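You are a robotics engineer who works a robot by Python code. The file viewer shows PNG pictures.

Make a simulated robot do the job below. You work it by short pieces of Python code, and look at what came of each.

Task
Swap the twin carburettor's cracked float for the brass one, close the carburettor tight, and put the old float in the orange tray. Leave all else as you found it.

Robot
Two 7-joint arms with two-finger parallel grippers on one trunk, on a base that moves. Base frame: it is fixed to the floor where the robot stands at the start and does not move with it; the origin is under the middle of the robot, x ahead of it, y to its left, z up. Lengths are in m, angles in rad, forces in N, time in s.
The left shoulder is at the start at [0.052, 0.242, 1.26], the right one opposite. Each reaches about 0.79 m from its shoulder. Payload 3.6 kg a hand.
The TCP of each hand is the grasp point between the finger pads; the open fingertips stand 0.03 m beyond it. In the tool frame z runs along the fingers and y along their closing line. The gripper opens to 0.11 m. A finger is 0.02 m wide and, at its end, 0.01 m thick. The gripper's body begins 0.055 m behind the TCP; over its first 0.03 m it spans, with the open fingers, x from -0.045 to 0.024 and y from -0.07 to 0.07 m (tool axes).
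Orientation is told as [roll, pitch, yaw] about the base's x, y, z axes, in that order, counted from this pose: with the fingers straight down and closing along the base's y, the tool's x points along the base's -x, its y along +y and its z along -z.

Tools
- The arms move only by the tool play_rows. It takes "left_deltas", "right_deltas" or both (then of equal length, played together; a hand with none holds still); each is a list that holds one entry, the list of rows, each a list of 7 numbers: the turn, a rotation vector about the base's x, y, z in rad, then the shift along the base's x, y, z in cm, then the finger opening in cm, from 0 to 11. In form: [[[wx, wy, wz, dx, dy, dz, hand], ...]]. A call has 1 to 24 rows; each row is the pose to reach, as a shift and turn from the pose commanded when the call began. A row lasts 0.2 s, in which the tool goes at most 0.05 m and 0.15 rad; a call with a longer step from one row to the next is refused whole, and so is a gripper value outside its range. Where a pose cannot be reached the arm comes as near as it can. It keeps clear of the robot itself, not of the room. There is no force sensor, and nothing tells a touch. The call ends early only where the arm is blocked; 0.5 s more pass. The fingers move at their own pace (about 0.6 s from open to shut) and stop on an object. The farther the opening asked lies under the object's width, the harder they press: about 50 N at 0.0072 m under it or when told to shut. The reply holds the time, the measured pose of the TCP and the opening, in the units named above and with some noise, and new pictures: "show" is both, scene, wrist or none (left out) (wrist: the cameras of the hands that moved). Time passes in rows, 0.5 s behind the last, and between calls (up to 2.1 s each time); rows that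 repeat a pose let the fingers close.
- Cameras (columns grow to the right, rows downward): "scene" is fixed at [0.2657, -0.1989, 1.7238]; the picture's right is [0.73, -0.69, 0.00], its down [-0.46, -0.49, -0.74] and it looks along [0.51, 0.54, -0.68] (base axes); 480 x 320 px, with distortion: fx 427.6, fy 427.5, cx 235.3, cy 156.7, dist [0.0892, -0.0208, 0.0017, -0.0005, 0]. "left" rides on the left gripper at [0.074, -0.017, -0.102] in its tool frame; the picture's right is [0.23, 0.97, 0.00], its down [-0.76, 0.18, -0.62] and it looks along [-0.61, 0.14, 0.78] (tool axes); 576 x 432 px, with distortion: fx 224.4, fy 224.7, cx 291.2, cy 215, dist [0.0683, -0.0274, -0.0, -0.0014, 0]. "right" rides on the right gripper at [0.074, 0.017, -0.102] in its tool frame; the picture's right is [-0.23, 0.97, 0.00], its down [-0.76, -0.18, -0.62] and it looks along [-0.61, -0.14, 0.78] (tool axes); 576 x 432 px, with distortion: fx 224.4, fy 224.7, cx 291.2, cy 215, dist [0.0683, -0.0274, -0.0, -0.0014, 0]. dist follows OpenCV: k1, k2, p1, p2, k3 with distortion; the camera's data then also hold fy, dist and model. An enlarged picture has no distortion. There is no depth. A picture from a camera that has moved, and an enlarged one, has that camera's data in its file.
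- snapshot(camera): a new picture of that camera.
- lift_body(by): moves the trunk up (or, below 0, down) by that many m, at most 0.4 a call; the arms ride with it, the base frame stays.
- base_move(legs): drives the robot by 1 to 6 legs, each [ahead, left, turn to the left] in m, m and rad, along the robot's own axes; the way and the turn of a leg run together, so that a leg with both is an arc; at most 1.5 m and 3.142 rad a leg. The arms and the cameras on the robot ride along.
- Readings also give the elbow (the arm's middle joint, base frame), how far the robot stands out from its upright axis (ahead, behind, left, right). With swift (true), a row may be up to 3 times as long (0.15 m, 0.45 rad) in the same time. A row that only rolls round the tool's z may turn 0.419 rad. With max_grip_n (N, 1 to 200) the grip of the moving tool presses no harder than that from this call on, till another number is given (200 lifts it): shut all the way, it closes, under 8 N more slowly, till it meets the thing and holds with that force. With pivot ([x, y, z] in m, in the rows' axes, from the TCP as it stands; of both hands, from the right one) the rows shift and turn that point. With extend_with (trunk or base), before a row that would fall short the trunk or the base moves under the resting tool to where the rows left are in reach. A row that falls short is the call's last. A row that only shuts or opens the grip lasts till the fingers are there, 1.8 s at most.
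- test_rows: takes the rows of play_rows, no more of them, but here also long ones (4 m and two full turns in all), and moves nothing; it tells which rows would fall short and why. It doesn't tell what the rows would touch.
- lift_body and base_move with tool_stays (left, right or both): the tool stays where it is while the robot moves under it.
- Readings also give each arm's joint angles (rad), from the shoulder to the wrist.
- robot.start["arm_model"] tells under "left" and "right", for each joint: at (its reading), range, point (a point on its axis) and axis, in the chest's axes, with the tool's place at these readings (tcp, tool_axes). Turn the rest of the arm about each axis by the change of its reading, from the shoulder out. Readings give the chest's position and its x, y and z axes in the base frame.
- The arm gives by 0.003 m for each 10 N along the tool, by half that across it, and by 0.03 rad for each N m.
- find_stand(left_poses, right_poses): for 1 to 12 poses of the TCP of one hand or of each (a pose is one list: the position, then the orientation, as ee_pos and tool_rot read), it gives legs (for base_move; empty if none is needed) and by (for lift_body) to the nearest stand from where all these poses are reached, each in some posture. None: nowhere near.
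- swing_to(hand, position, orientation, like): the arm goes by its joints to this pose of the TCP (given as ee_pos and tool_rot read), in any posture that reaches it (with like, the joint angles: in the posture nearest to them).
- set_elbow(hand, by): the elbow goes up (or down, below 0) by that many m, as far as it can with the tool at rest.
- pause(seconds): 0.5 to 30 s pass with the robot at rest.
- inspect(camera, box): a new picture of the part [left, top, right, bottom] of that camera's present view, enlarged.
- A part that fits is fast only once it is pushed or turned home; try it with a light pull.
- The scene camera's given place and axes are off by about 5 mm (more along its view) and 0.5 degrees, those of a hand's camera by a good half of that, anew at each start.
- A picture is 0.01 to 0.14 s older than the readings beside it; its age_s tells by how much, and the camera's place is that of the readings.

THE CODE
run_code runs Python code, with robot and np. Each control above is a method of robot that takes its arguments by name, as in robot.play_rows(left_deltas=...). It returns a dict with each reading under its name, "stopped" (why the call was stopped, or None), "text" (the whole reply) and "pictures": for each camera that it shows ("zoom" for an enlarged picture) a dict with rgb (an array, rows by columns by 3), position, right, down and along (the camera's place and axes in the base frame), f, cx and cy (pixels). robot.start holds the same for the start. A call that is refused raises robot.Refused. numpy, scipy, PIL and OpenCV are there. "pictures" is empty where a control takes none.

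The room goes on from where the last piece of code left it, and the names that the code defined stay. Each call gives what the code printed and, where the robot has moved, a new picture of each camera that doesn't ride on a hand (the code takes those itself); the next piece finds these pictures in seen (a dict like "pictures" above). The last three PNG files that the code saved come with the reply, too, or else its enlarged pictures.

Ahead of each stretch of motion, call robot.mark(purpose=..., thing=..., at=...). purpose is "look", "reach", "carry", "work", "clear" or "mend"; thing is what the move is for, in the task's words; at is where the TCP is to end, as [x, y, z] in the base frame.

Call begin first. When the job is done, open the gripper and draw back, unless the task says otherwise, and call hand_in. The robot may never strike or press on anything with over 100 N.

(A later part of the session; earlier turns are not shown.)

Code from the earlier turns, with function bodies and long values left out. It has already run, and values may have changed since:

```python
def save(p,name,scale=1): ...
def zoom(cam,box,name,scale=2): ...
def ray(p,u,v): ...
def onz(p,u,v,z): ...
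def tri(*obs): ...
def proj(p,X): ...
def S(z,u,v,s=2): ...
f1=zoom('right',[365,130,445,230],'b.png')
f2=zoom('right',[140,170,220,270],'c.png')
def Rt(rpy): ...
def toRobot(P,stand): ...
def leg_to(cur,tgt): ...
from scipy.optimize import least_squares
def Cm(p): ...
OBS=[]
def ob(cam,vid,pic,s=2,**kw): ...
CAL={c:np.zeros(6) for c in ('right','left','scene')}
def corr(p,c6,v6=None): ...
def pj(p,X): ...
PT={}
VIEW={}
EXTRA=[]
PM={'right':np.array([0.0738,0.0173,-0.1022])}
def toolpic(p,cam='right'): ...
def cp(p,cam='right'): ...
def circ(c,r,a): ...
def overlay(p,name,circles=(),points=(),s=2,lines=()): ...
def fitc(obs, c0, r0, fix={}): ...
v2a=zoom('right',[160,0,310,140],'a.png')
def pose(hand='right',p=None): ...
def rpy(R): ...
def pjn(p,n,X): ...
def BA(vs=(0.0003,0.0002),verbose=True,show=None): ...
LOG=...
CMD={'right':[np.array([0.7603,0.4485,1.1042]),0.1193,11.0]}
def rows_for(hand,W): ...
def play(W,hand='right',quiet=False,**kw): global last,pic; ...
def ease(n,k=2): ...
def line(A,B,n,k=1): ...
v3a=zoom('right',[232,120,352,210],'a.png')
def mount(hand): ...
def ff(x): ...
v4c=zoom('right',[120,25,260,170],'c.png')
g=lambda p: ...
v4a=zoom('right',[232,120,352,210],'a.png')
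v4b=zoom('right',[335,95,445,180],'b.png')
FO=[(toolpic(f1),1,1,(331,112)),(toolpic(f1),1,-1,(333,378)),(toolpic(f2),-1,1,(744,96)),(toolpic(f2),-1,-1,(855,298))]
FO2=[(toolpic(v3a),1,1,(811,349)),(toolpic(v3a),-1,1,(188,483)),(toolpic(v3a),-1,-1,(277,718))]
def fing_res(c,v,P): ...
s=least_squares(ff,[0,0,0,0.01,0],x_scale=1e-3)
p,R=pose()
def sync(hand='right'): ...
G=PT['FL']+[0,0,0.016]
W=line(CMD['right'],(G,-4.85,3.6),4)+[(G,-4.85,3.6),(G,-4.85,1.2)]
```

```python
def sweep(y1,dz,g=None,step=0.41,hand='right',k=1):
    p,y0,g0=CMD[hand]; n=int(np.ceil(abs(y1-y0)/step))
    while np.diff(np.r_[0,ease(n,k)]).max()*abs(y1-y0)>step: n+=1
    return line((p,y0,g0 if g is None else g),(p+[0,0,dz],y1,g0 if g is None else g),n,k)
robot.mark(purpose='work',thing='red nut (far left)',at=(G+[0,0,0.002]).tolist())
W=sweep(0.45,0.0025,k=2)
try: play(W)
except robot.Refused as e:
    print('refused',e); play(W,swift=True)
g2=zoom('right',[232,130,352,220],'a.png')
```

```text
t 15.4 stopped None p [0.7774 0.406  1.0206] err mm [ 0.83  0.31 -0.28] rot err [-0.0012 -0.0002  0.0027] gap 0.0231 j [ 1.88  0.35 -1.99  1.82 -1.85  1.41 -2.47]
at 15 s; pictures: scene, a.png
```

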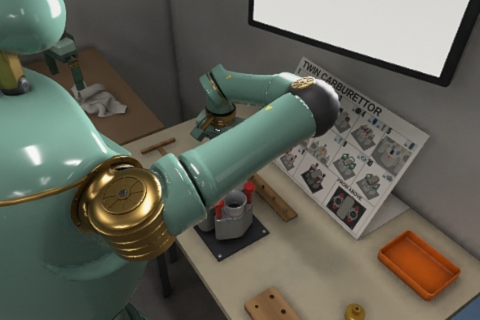

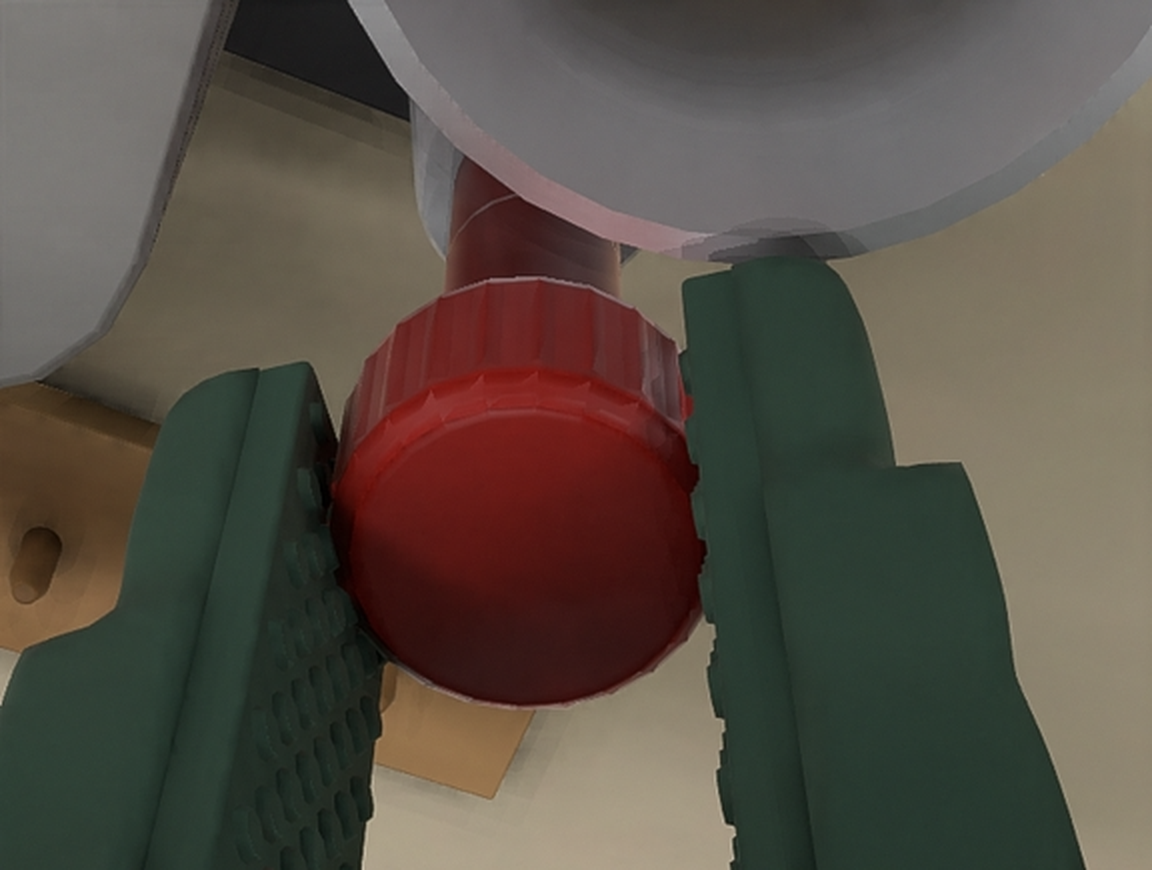

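```python
p,y,g=CMD['right']
robot.mark(purpose='work',thing='red nut (far left)',at=(p+[0,0,0.003]).tolist())
play([(p+[0,0,0.003],y,g)])
g3=zoom('right',[232,130,352,220],'a.png')
```

```text
t 15.8 stopped None p [0.7774 0.406  1.0206] err mm [ 0.87  0.31 -3.32] rot err [-0.0011  0.0004  0.0029] gap 0.0231 j [ 1.88  0.35 -1.99  1.83 -1.85  1.41 -2.47]
at 16 s; pictures: scene, a.png
```

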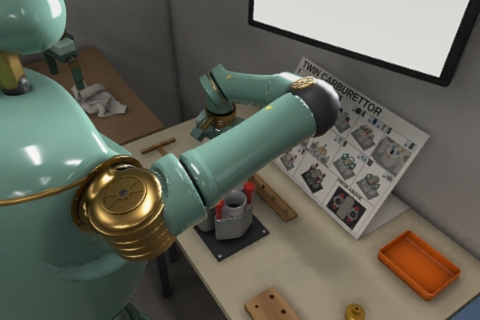

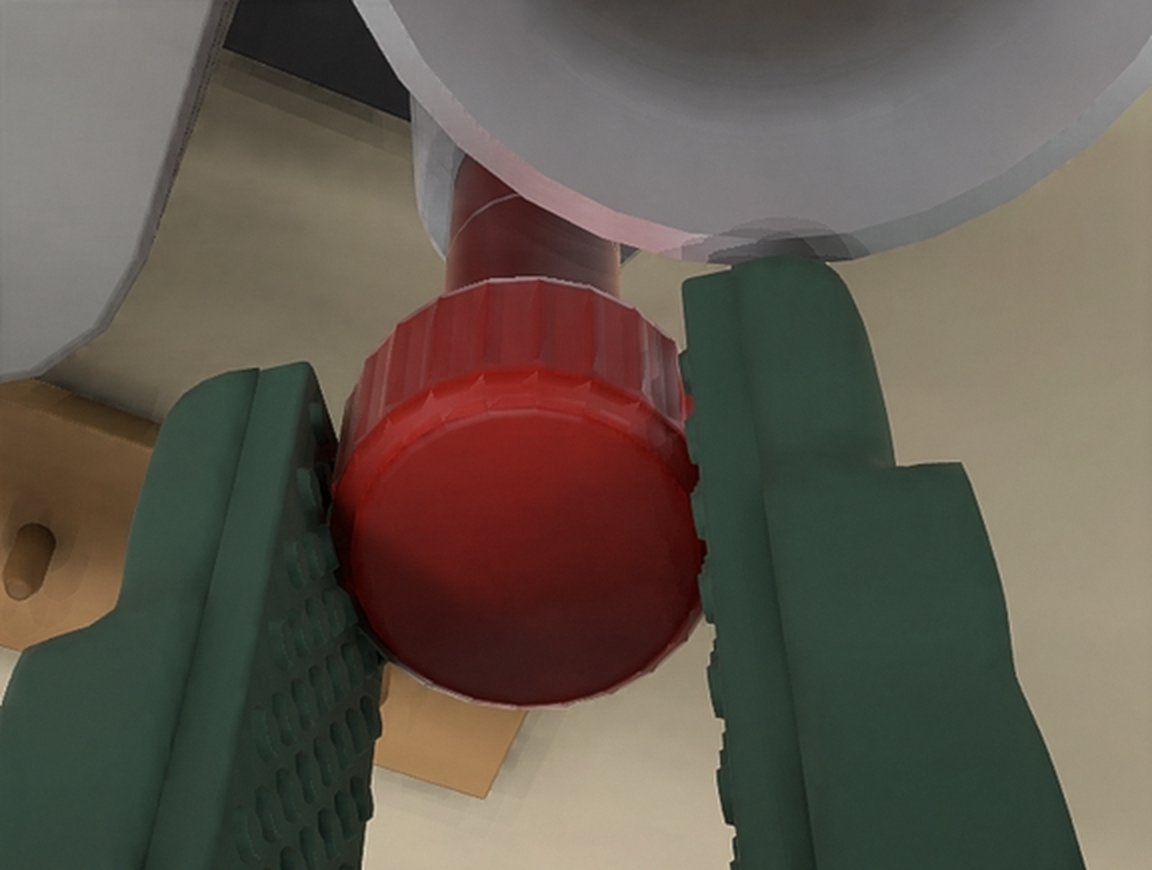

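```python
PITCH=0.003
YLO,YHI=-5.2,0.6
def regrip(P,y1,gopen=3.6,gshut=1.2):
    p,y,g=CMD['right']
    W=[(p,y,gopen)]+line((p,y,gopen),(P,y1,gopen),16,1)+[(P,y1,gshut)]
    return play(W)
robot.mark(purpose='work',thing='red nut (far left)',at=(G+[0,0,0.0054]).tolist())
p,y,g=CMD['right']
play([(G+[0,0,0.0026],y,3.6)],quiet=True)
P=G+[0,0,0.0026]
play(line(CMD['right'],(P,YLO,3.6),16,1)+[(P,YLO,1.2)])
g4=zoom('right',[232,130,352,220],'a.png')
play(sweep(YHI,PITCH*(YHI-YLO)/2/np.pi+0.002))
g5=zoom('right',[232,130,352,220],'b.png')
```

```text
t 20.7 stopped None p [0.7769 0.4066 1.023 ] err mm [0.38 0.9  2.  ] rot err [-0.0009 -0.0054  0.0021] gap 0.0233 j [ 1.3   0.39 -1.3   1.82 -2.64  2.2   2.75]
t 24.3 stopped None p [0.777  0.4066 1.0223] err mm [ 0.5   0.93 -3.51] rot err [-0.0009 -0.0008  0.0025] gap 0.0233 j [ 1.88  0.35 -2.    1.82 -1.84  1.4  -2.62]
at 24 s; pictures: scene, a.png, b.png
```

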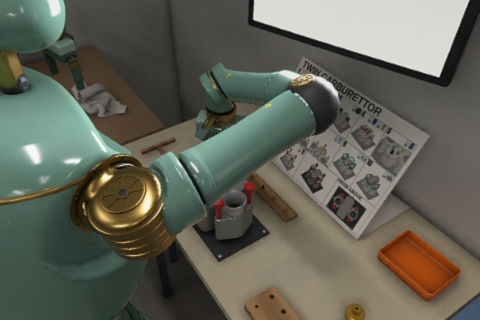

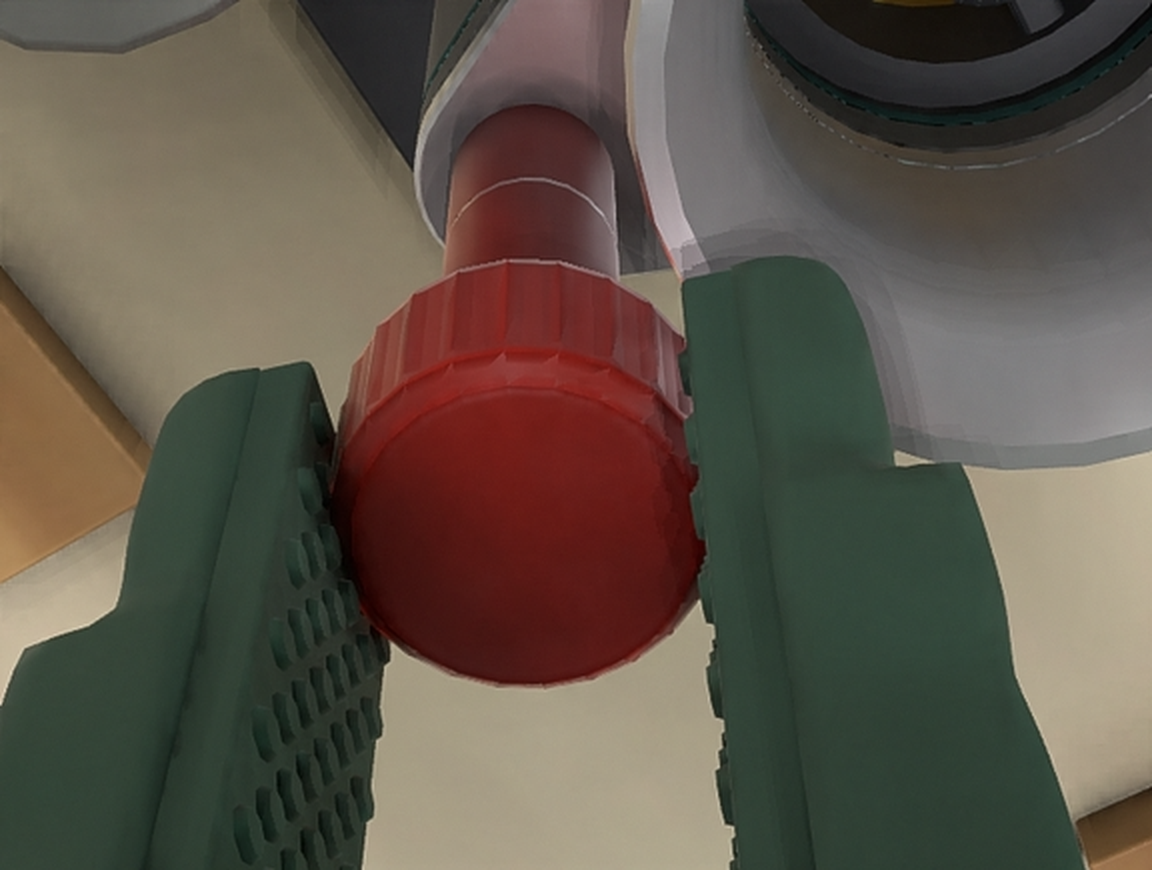

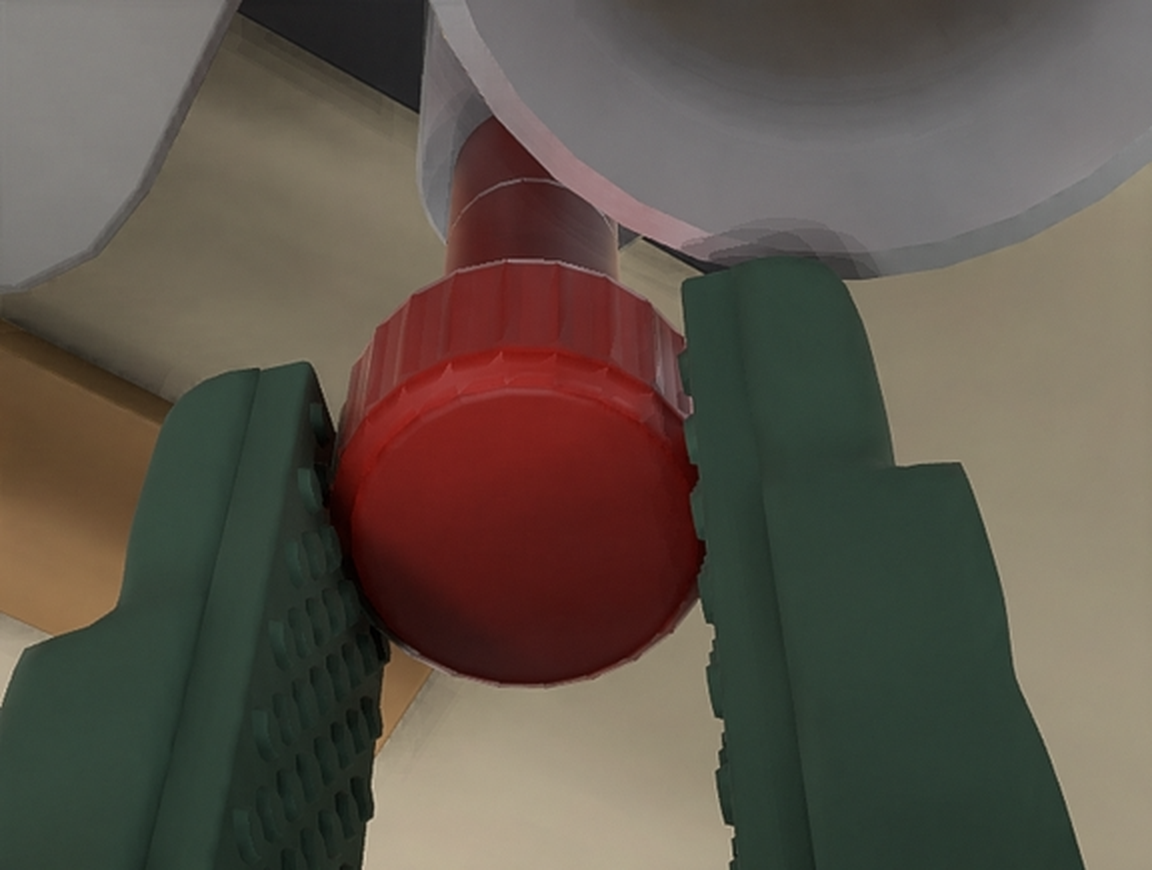

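```python
def rest(hand='right',t=0.5):
    global pic,last
    r=robot.pause(seconds=t); last=r; pic=robot.snapshot(camera=hand)['pictures'][hand]
    LOG[hand].append((r[hand+'_ee_pos'],r[hand+'_tool_rot'],pic))
    p,R=pose(hand,pic); e=rpy(R); e[2]=(e[2]-CMD[hand][1]+np.pi)%(2*np.pi)-np.pi
    print('t',r['clock'],'p',p,'err mm',np.round((p-CMD[hand][0])*1000,2),'rot err',e,'gap',r[hand+'_finger_gap'])
    return p,e
rest()
print(last['text'])
g6=zoom('right',[232,100,352,190],'a.png')
zoom('scene',[190,140,250,190],'b.png')
```

```text
t 24.8 p [0.7771 0.4067 1.0222] err mm [ 0.56  1.01 -3.54] rot err [-0.0008 -0.0004  0.0023] gap 0.0233
clock: 24.8
left_ee_pos: [0.6303, 0.8837, 1.0892]
left_tool_rot: [0.001, 0.002, 0.123]
left_finger_gap: 0.1099
left_joint angles: [0.202, 1.768, -0.175, 2.136, 2.225, -1.702, 1.044]
left_elbow: [0.3561, 0.9703, 1.3194]
right_ee_pos: [0.7769, 0.4046, 1.0212]
right_tool_rot: [0.001, 0.001, 0.604]
right_finger_gap: 0.0233
right_joint angles: [1.883, 0.346, -1.998, 1.82, -1.84, 1.401, -2.621]
right_elbow: [0.734, 0.1407, 1.317]
trunk travel left (down, up): [-0.375, 0.388]
robot x, y, heading: [0.3474, 0.4184, 0.125]
stands out: [0.482, 0.301, 0.62, 0.388]
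chest position: [0.3801, 0.4189, 1.2628]
chest axes: [[0.9888, 0.1203, -0.0888], [-0.1208, 0.9927, 0.0], [0.0881, 0.0107, 0.9961]]
at 25 s; pictures: scene, a.png, b.png
```

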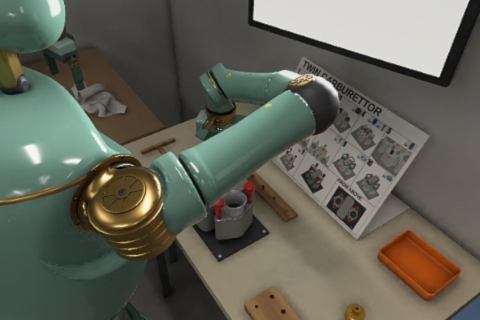

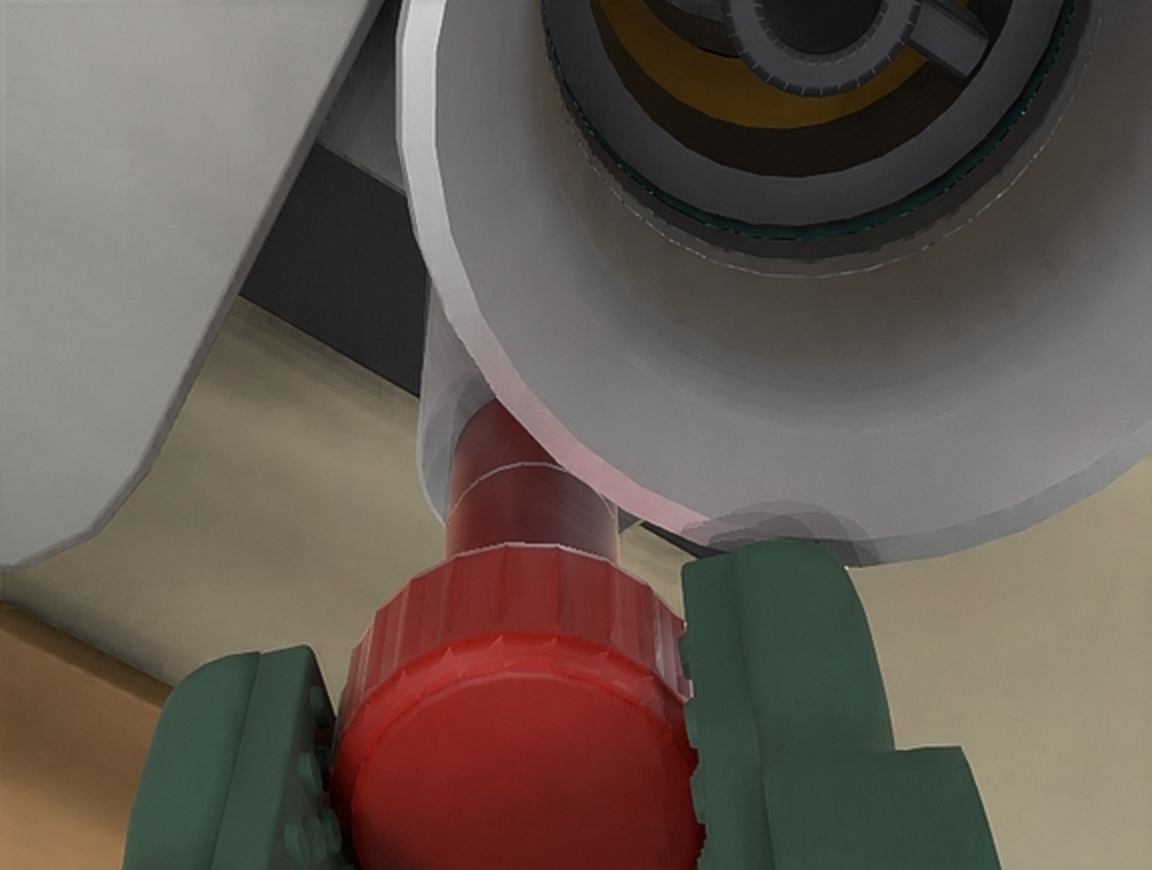

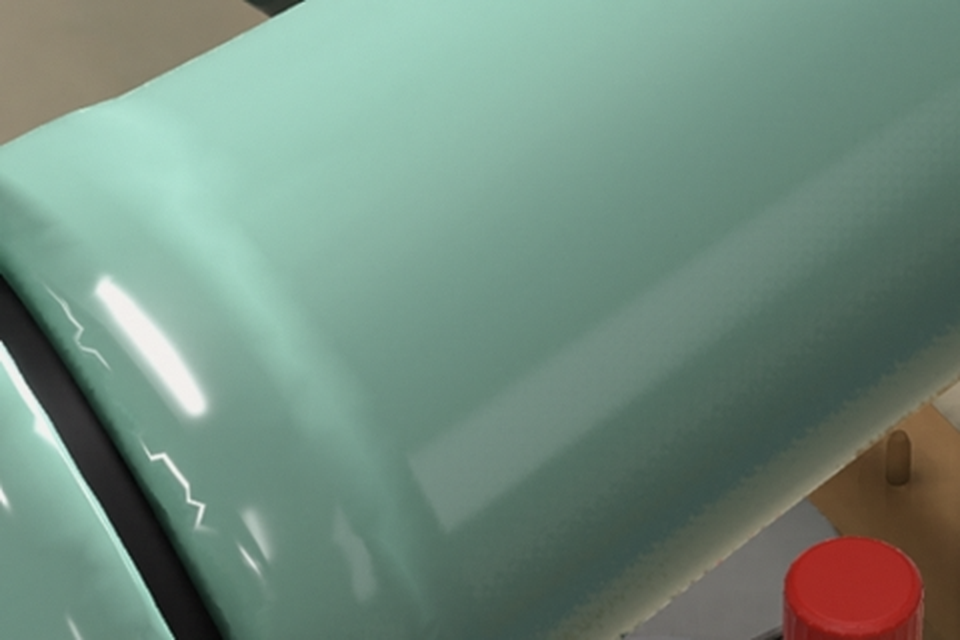

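```python
for e,r,p in LOG['right']: 
    q,R=pose('right',p); print(np.round(q,4),np.round(np.array(e)-q,4),rpy(R))
V2=cp(v2a);V4=cp(v4b);V4a=cp(v4a)
trL,res=fitc([(V2,[(445,600),(640,423),(827,660),(660,838),(765,478),(497,760),(480,490),(780,790)]),(V4,[(185,105),(510,430),(455,235),(350,760),(330,135),(470,610)])],[0.735,0.412,0.982],0.027)
print('inner lip',trL,res)
for nm,g in (('a.png',g2),('b.png',g4),('c.png',g6)):
    overlay(cp(g),nm,[(trL[:3],trL[3])]+[(PT['FL']-[0,0,dz],r) for dz,r in ((0,0.0102),(0.056,0.0065))])
```

```text
[ 0.4107 -0.0169  1.1046] [ 0.0005 -0.0024 -0.0008] [0.0013 0.0012 0.0004]
[0.7605 0.4488 1.1045] [-0.0008 -0.0018 -0.0013] [ 0.0019 -0.0011  0.1193]
[0.7766 0.4054 1.0444] [ 0.0006 -0.0014 -0.0005] [ 0.0004 -0.0033  1.4281]
[0.7766 0.4049 1.0449] [ 0.0004 -0.0009 -0.001 ] [-0.0002 -0.0043  1.4333]
[0.7767 0.4065 1.018 ] [-0.0009 -0.0019 -0.0012] [ 0.0016 -0.0028  1.4345]
[0.7774 0.406  1.0206] [-0.0021 -0.0015 -0.0015] [-0.0012 -0.0002  0.4527]
[0.7774 0.406  1.0206] [-0.0021 -0.0015 -0.0015] [-0.0011  0.0004  0.4529]
[0.7772 0.4061 1.023 ] [-0.001   0.     -0.0019] [-0.0019 -0.0016  0.455 ]
[0.7769 0.4066 1.023 ] [ 0.001  -0.0017 -0.0027] [-0.0009 -0.0054  1.0853]
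[0.777  0.4066 1.0223] [-0.0001 -0.002  -0.0011] [-0.0009 -0.0008  0.6025]
[0.7771 0.4067 1.0222] [-0.0002 -0.0021 -0.001 ] [-0.0008 -0.0004  0.6023]
inner lip [0.7351 0.413  0.9834 0.0272] [-0.74 -0.57 -0.78 -0.05  0.69  0.34 -0.78  0.1   0.53 -0.18  0.37  0.4
  0.49  0.17]
at 25 s; pictures: a.png, b.png, c.png
```

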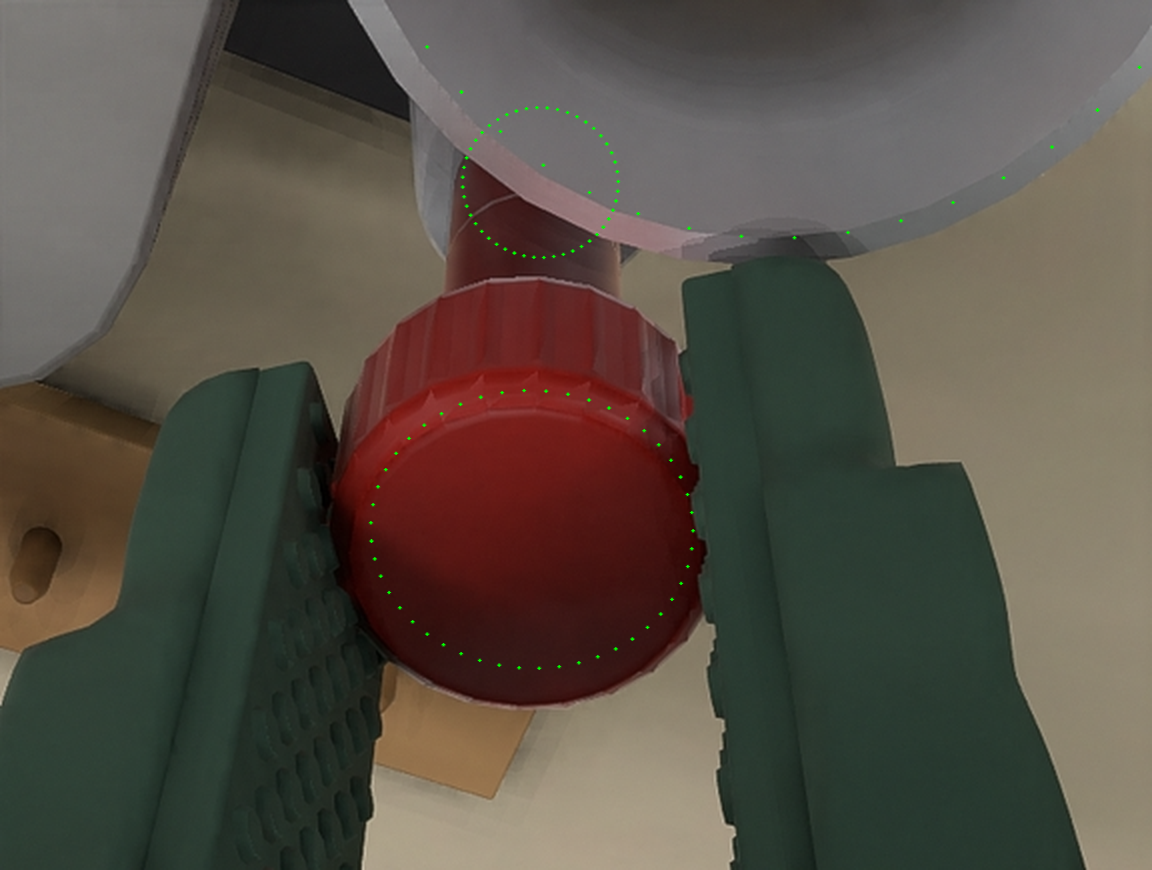

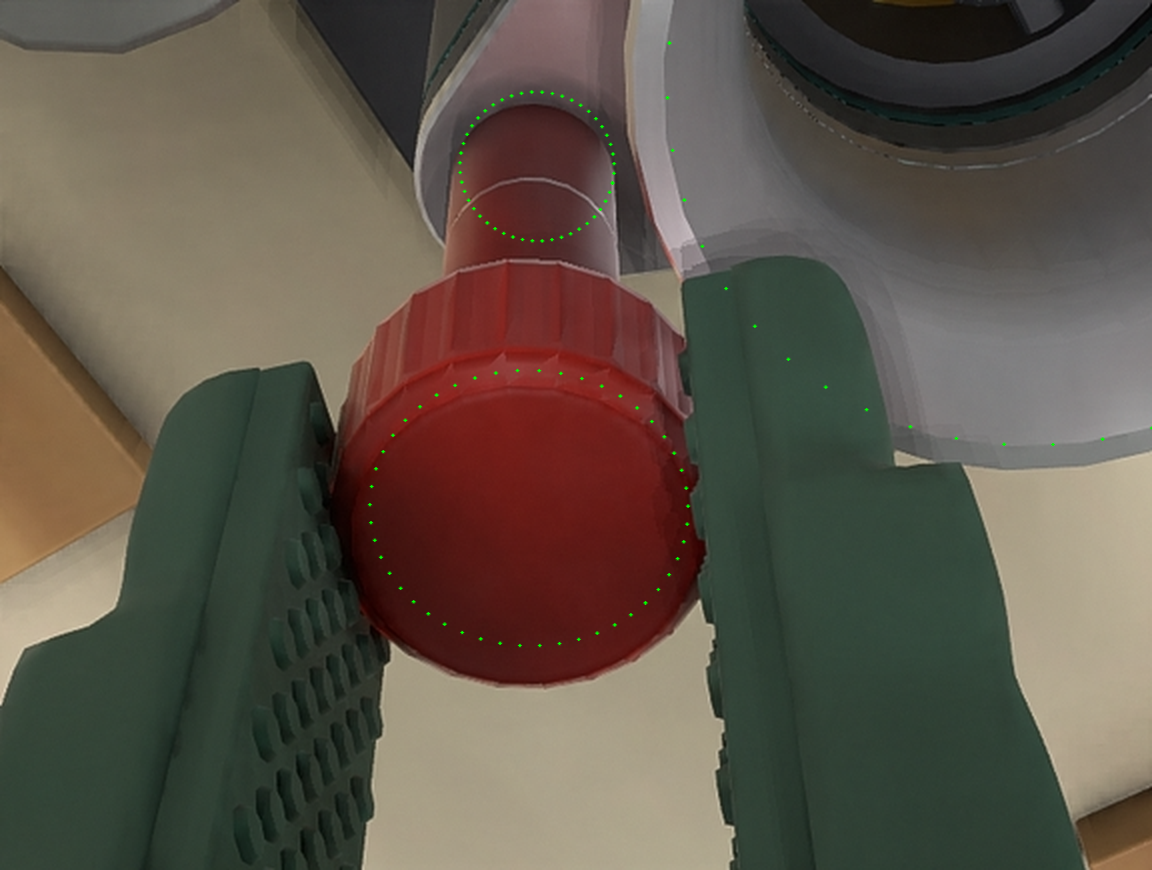

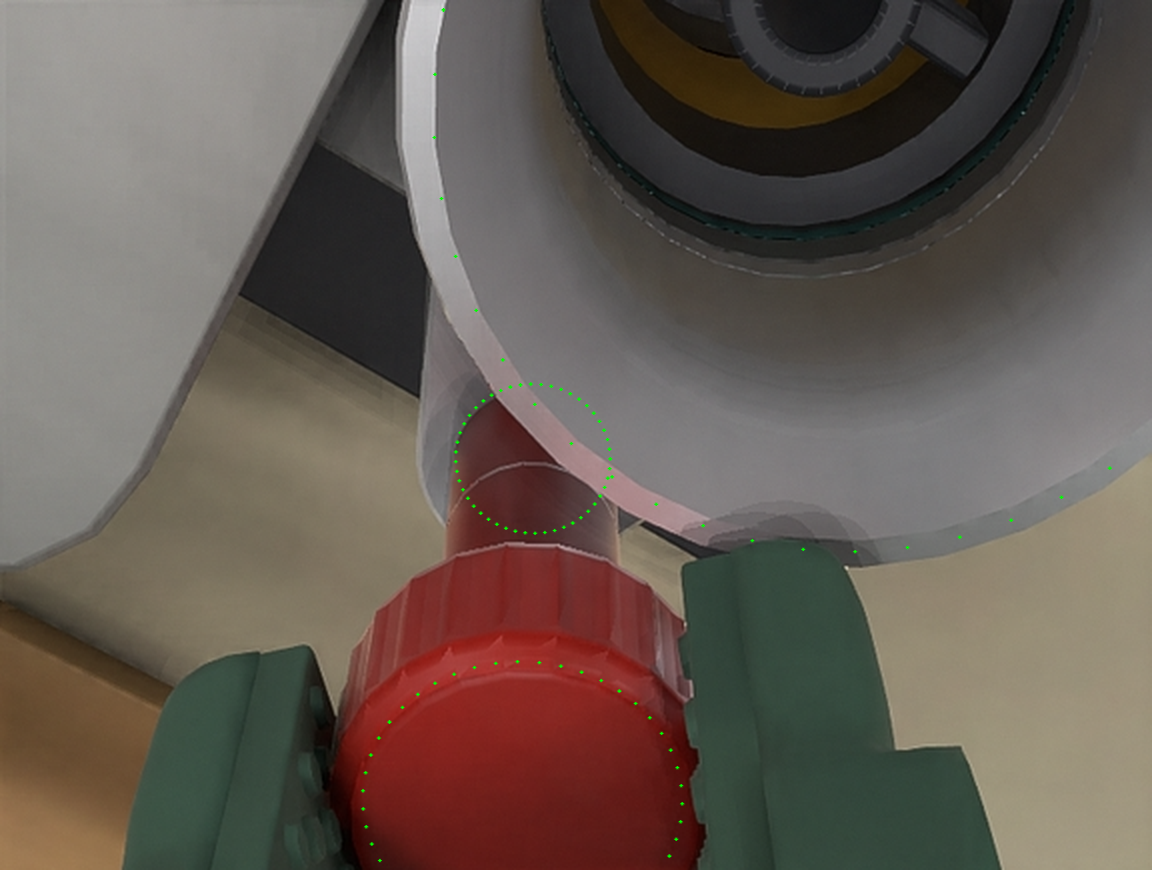

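```python
p,y,g=CMD['right']; pm,_=pose()
T=np.array([pm[0],pm[1],p[2]+0.006])
robot.mark(purpose='work',thing='red nut (far left)',at=T.tolist())
play(line((p,y,g),(T,y,g),3),max_grip_n=12)
print(last['text'])
g7=zoom('right',[232,100,352,190],'a.png')
```

```text
t 25.7 stopped None p [0.778  0.407  1.0309] err mm [ 0.91  0.37 -0.9 ] rot err [0.     0.0016 0.0053] gap 0.0242 j [ 1.9   0.35 -1.99  1.81 -1.82  1.42 -2.64]
clock: 25.7
left_ee_pos: [0.63, 0.8837, 1.0891]
left_tool_rot: [0.001, 0.002, 0.123]
left_finger_gap: 0.1099
left_joint angles: [0.202, 1.768, -0.175, 2.136, 2.225, -1.702, 1.044]
left_elbow: [0.3561, 0.9703, 1.3194]
right_ee_pos: [0.7785, 0.405, 1.0294]
right_tool_rot: [0.003, 0.002, 0.608]
right_finger_gap: 0.0242
right_joint angles: [1.897, 0.346, -1.988, 1.813, -1.824, 1.417, -2.641]
right_elbow: [0.7341, 0.1392, 1.3219]
right joints allow a turn about the tool's z of: [6.109, -0.349]
trunk travel left (down, up): [-0.375, 0.388]
robot x, y, heading: [0.3474, 0.4184, 0.125]
stands out: [0.484, 0.301, 0.62, 0.388]
chest position: [0.3797, 0.4189, 1.2629]
chest axes: [[0.9888, 0.1203, -0.0884], [-0.1208, 0.9927, -0.0001], [0.0877, 0.0108, 0.9961]]
at 26 s; pictures: scene, a.png
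```

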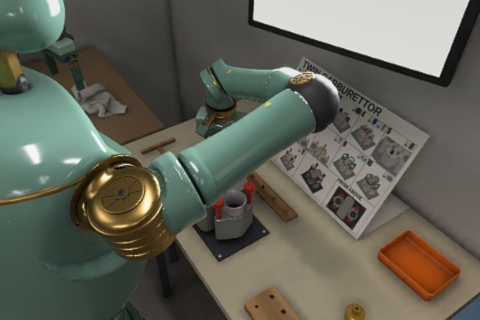

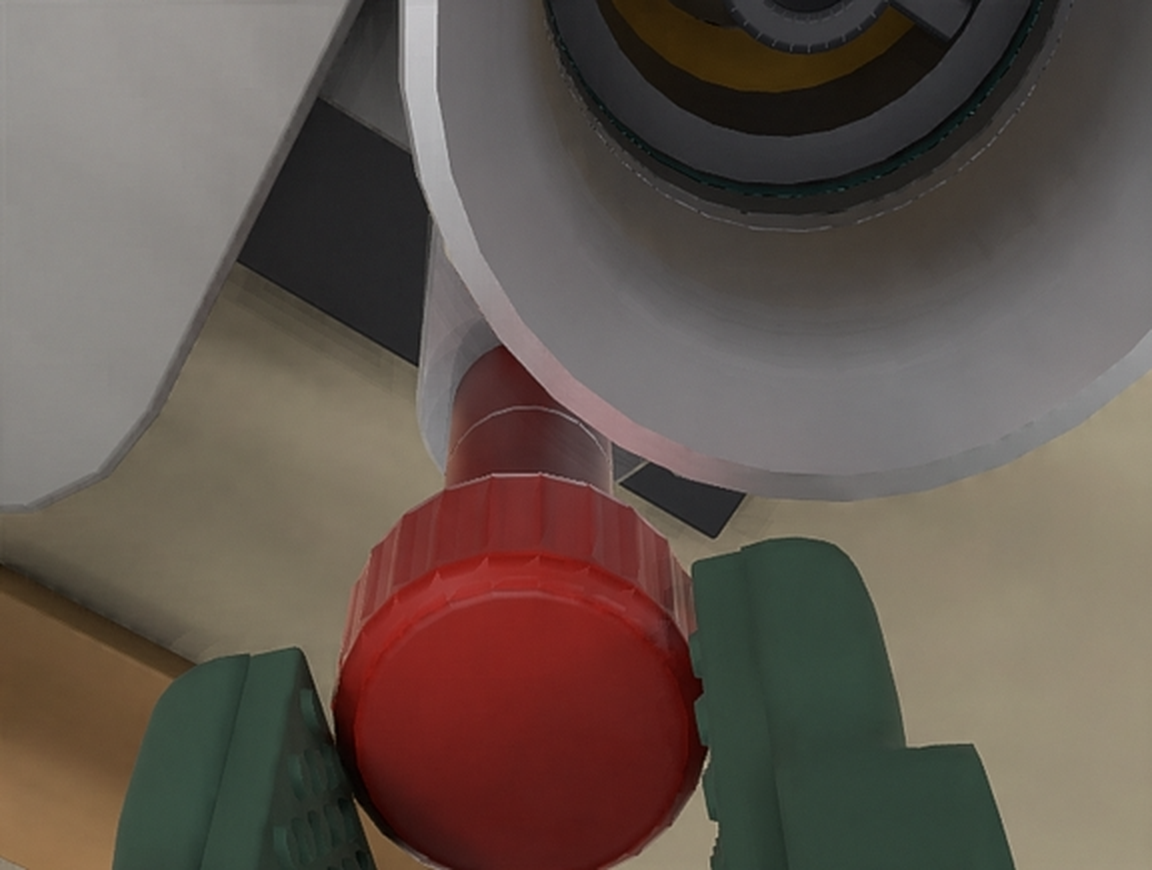

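```python
v5=robot.snapshot(camera='right')['pictures']['right']
overlay(cp(v5),'a.png',[(PT[k],0.0108) for k in ('NL','FR','NR','FL')],[PT[k] for k in ('p1','p2','p3','p4','sfl','sfr','bfl','bfr','bnr')])
def box(P,w=110,cam='right',p=None):
    p=p or robot.snapshot(camera=cam)['pictures'][cam]
    u,v=proj(cp(p,cam),P)[0]; H,Wd=p['rgb'].shape[:2]; h=w*H/Wd
    u=np.clip(u,w/2,Wd-w/2); v=np.clip(v,h/2,H-h/2)
    return [int(round(x)) for x in (u-w/2,v-h/2,u+w/2,v+h/2)]
v5a=zoom('right',box(PT['p3'],200),'b.png')
overlay(cp(v5a),'b.png',[(PT[k],0.0108) for k in ('NL','FR','NR','FL')],[PT[k] for k in ('p1','p2','p3','p4','sfl','sfr','bfl','bfr','bnr')])
overlay(cp(g3),'c.png',[(trL[:3],trL[3])]+[(PT['FL']-[0,0,dz],r) for dz,r in ((0,0.0108),(0.056,0.0065))],[PT[k] for k in ('p1','p2','p3','p4','sfl','sfr','bfl','bfr','bnr')])
```

```text
at 26 s; pictures: a.png, b.png, c.png
```

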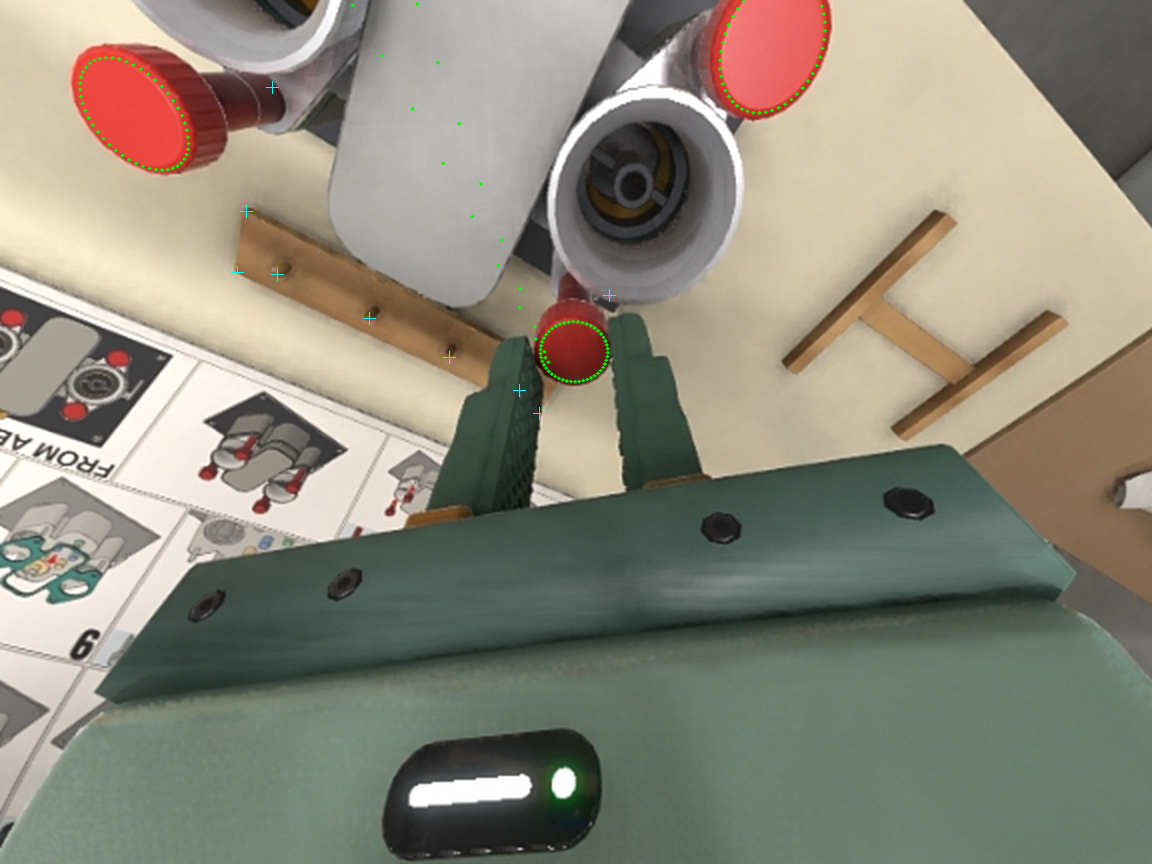

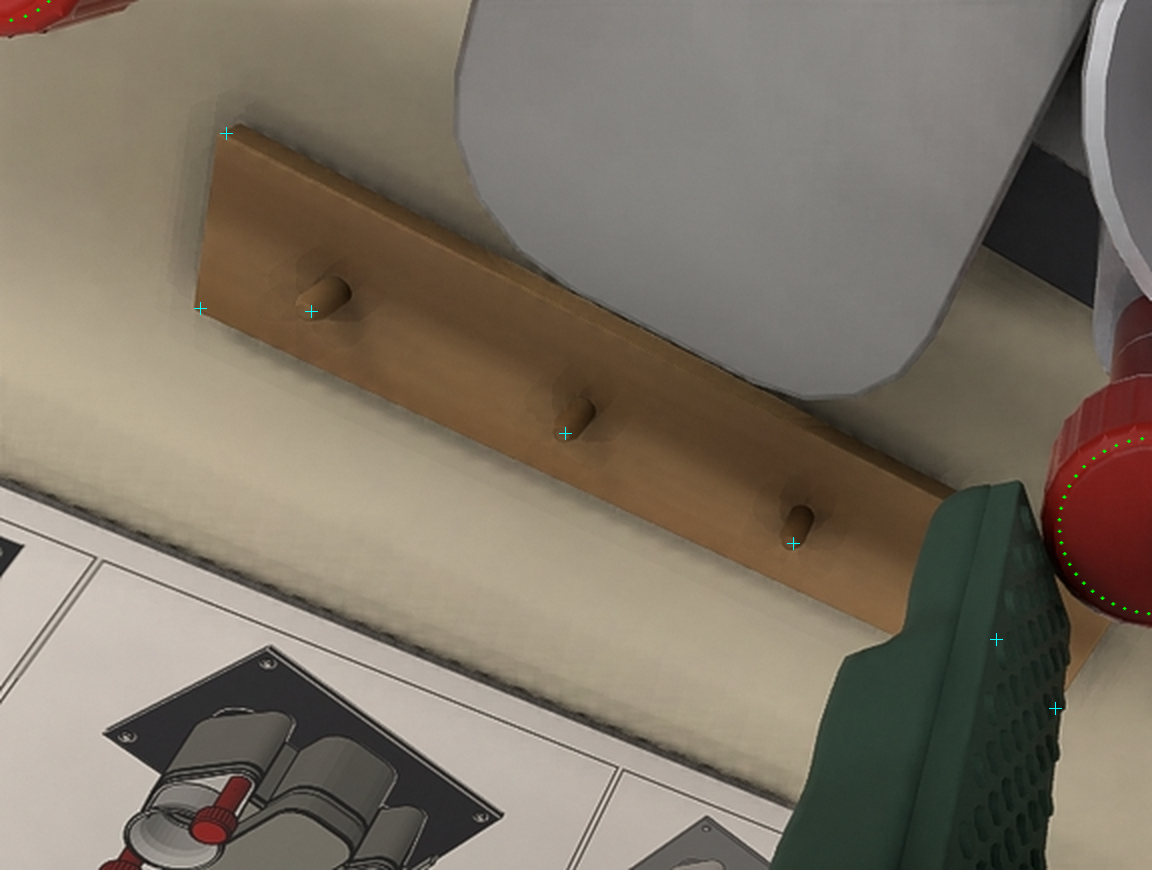

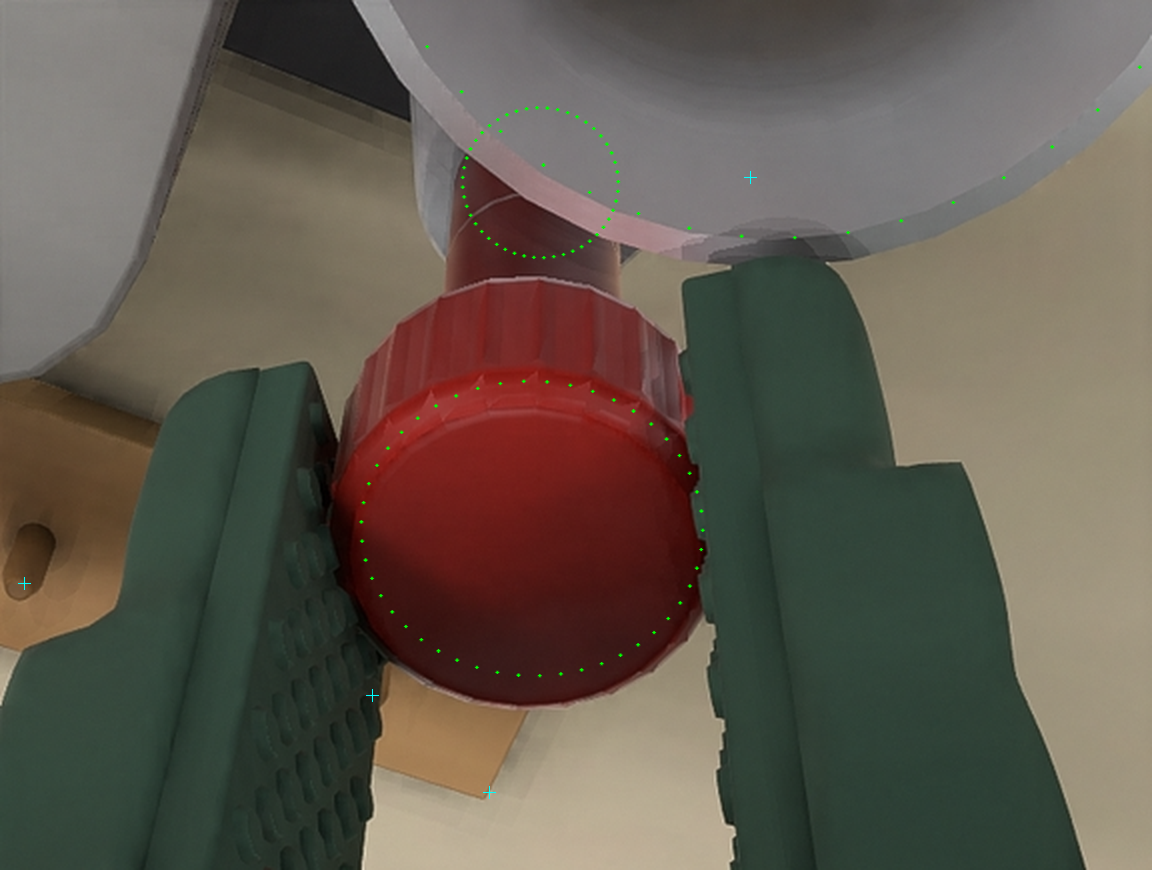

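```python
p,y,g=CMD['right']
P=np.array([0.7764,0.4058,1.0205])
robot.mark(purpose='mend',thing='red nut (far left)',at=P.tolist())
play([(p,y,3.3)]+line((p,y,3.3),(P,y,3.3),2)+[(P,y,3.3),(P,y,0)],max_grip_n=25)
g8=zoom('right',[232,130,352,220],'a.png')
robot.mark(purpose='work',thing='red nut (far left)',at=(P+[0,0,0.005]).tolist())
play(line((P,y,0),(P+[0,0,0.005],y,0),3)+[(P+[0,0,0.005],y,0)])
g9=zoom('right',[232,130,352,220],'b.png')
```

```text
t 27.8 stopped None p [0.7776 0.4061 1.0201] err mm [ 1.16  0.28 -0.36] rot err [0.0016 0.0045 0.0049] gap 0.0235 j [ 1.88  0.35 -2.    1.81 -1.84  1.4  -2.63]
t 28.6 stopped None p [0.7776 0.406  1.0202] err mm [ 1.16  0.22 -5.31] rot err [0.0022 0.0064 0.0051] gap 0.0235 j [ 1.88  0.35 -2.    1.82 -1.83  1.4  -2.63]
at 29 s; pictures: scene, a.png, b.png
```

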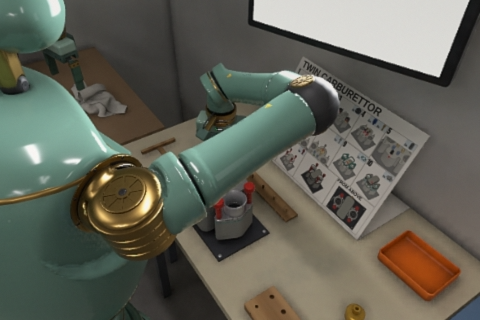

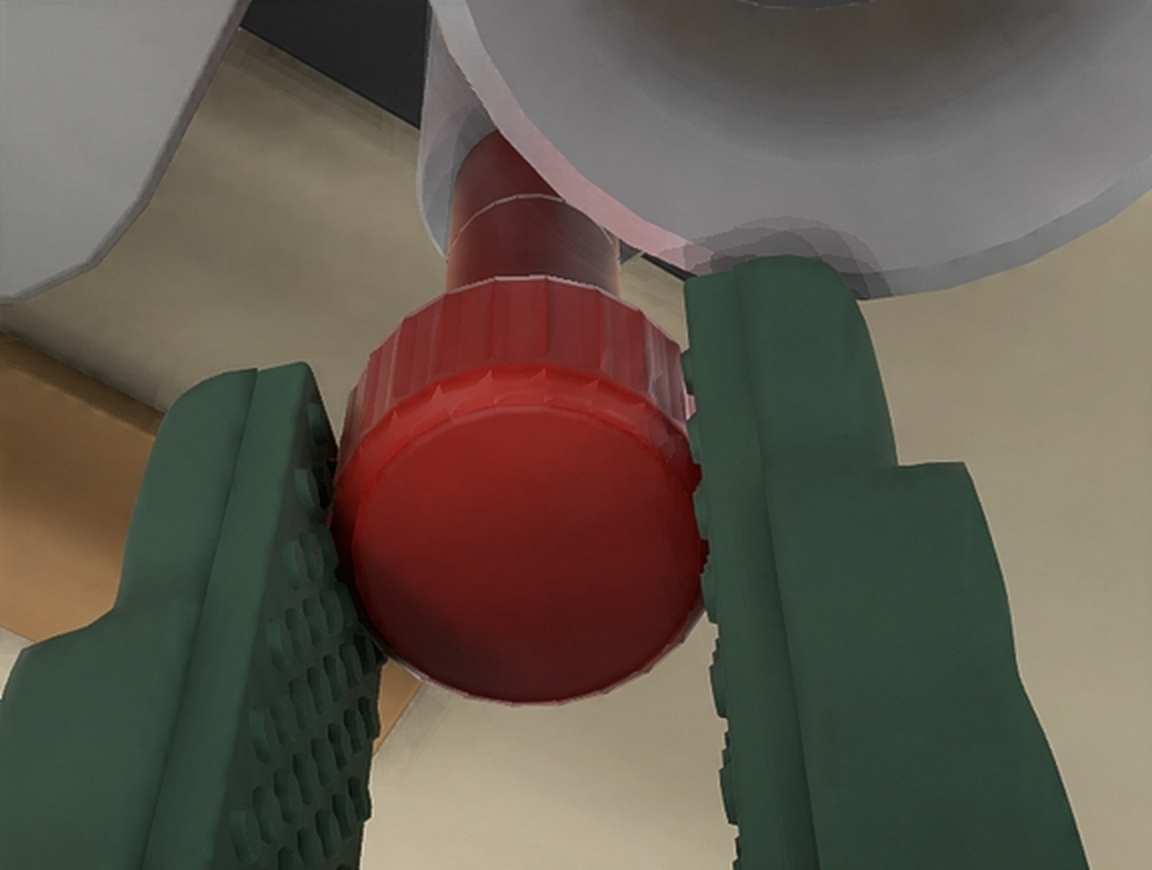

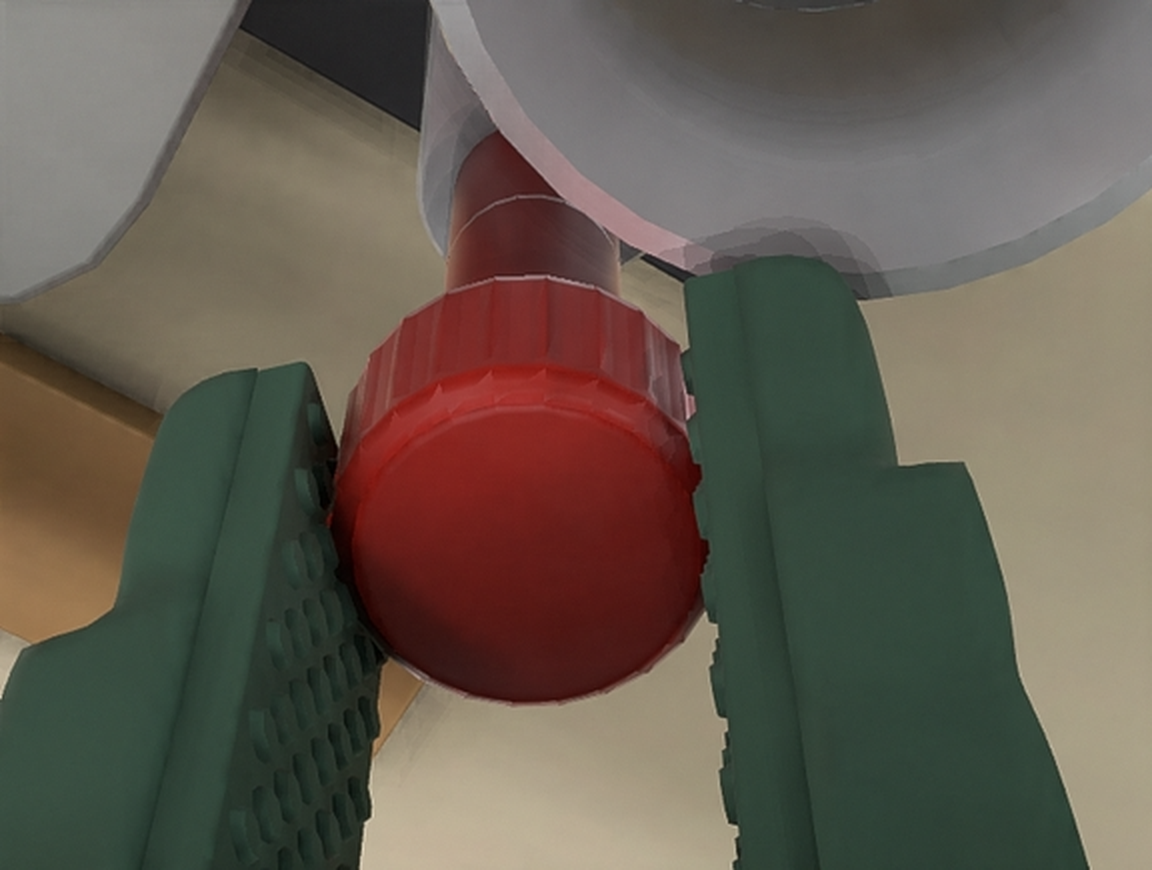

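```python
v6=robot.snapshot(camera='right')['pictures']['right']
v6a=robot.inspect(camera='right',box=box(PT['FR'],110))['pictures']['zoom']
v6b=robot.inspect(camera='right',box=box(PT['NL'],110))['pictures']['zoom']
v6c=robot.inspect(camera='right',box=box(PT['p3'],160))['pictures']['zoom']
PITCH=0.001;YLO,YHI=-5.3,0.8
P=np.array([0.7766,0.4058,1.0203])
robot.mark(purpose='work',thing='red nut (far left)',at=(P+[0,0,0.001]).tolist())
p,y,g=CMD['right']
play([(P,y,0),(P,y,3.6)]+line((P,y,3.6),(P,YLO,3.6),17,1)+[(P,YLO,3.6),(P,YLO,0)],max_grip_n=35)
g10=zoom('right',[232,130,352,220],'a.png')
sz1=zoom('scene',[190,125,250,185],'c.png')
W=sweep(YHI,0.002); W.append((W[-1][0]+[0,0,0.004],YHI,0))
play(W)
g11=zoom('right',[232,130,352,220],'b.png')
```

```text
t 33.7 stopped None p [0.7765 0.4075 1.0197] err mm [-0.11  1.69 -0.59] rot err [ 0.004   0.0017 -0.0011] gap 0.0235 j [ 1.29  0.39 -1.29  1.82 -2.66  2.22  2.84]
t 37.4 stopped None p [0.7768 0.407  1.0218] err mm [ 0.15  1.16 -4.52] rot err [0.0006 0.0001 0.0061] gap 0.0235 j [ 1.89  0.34 -2.01  1.82 -1.83  1.38 -2.82]
at 37 s; pictures: scene, a.png, c.png, b.png
```

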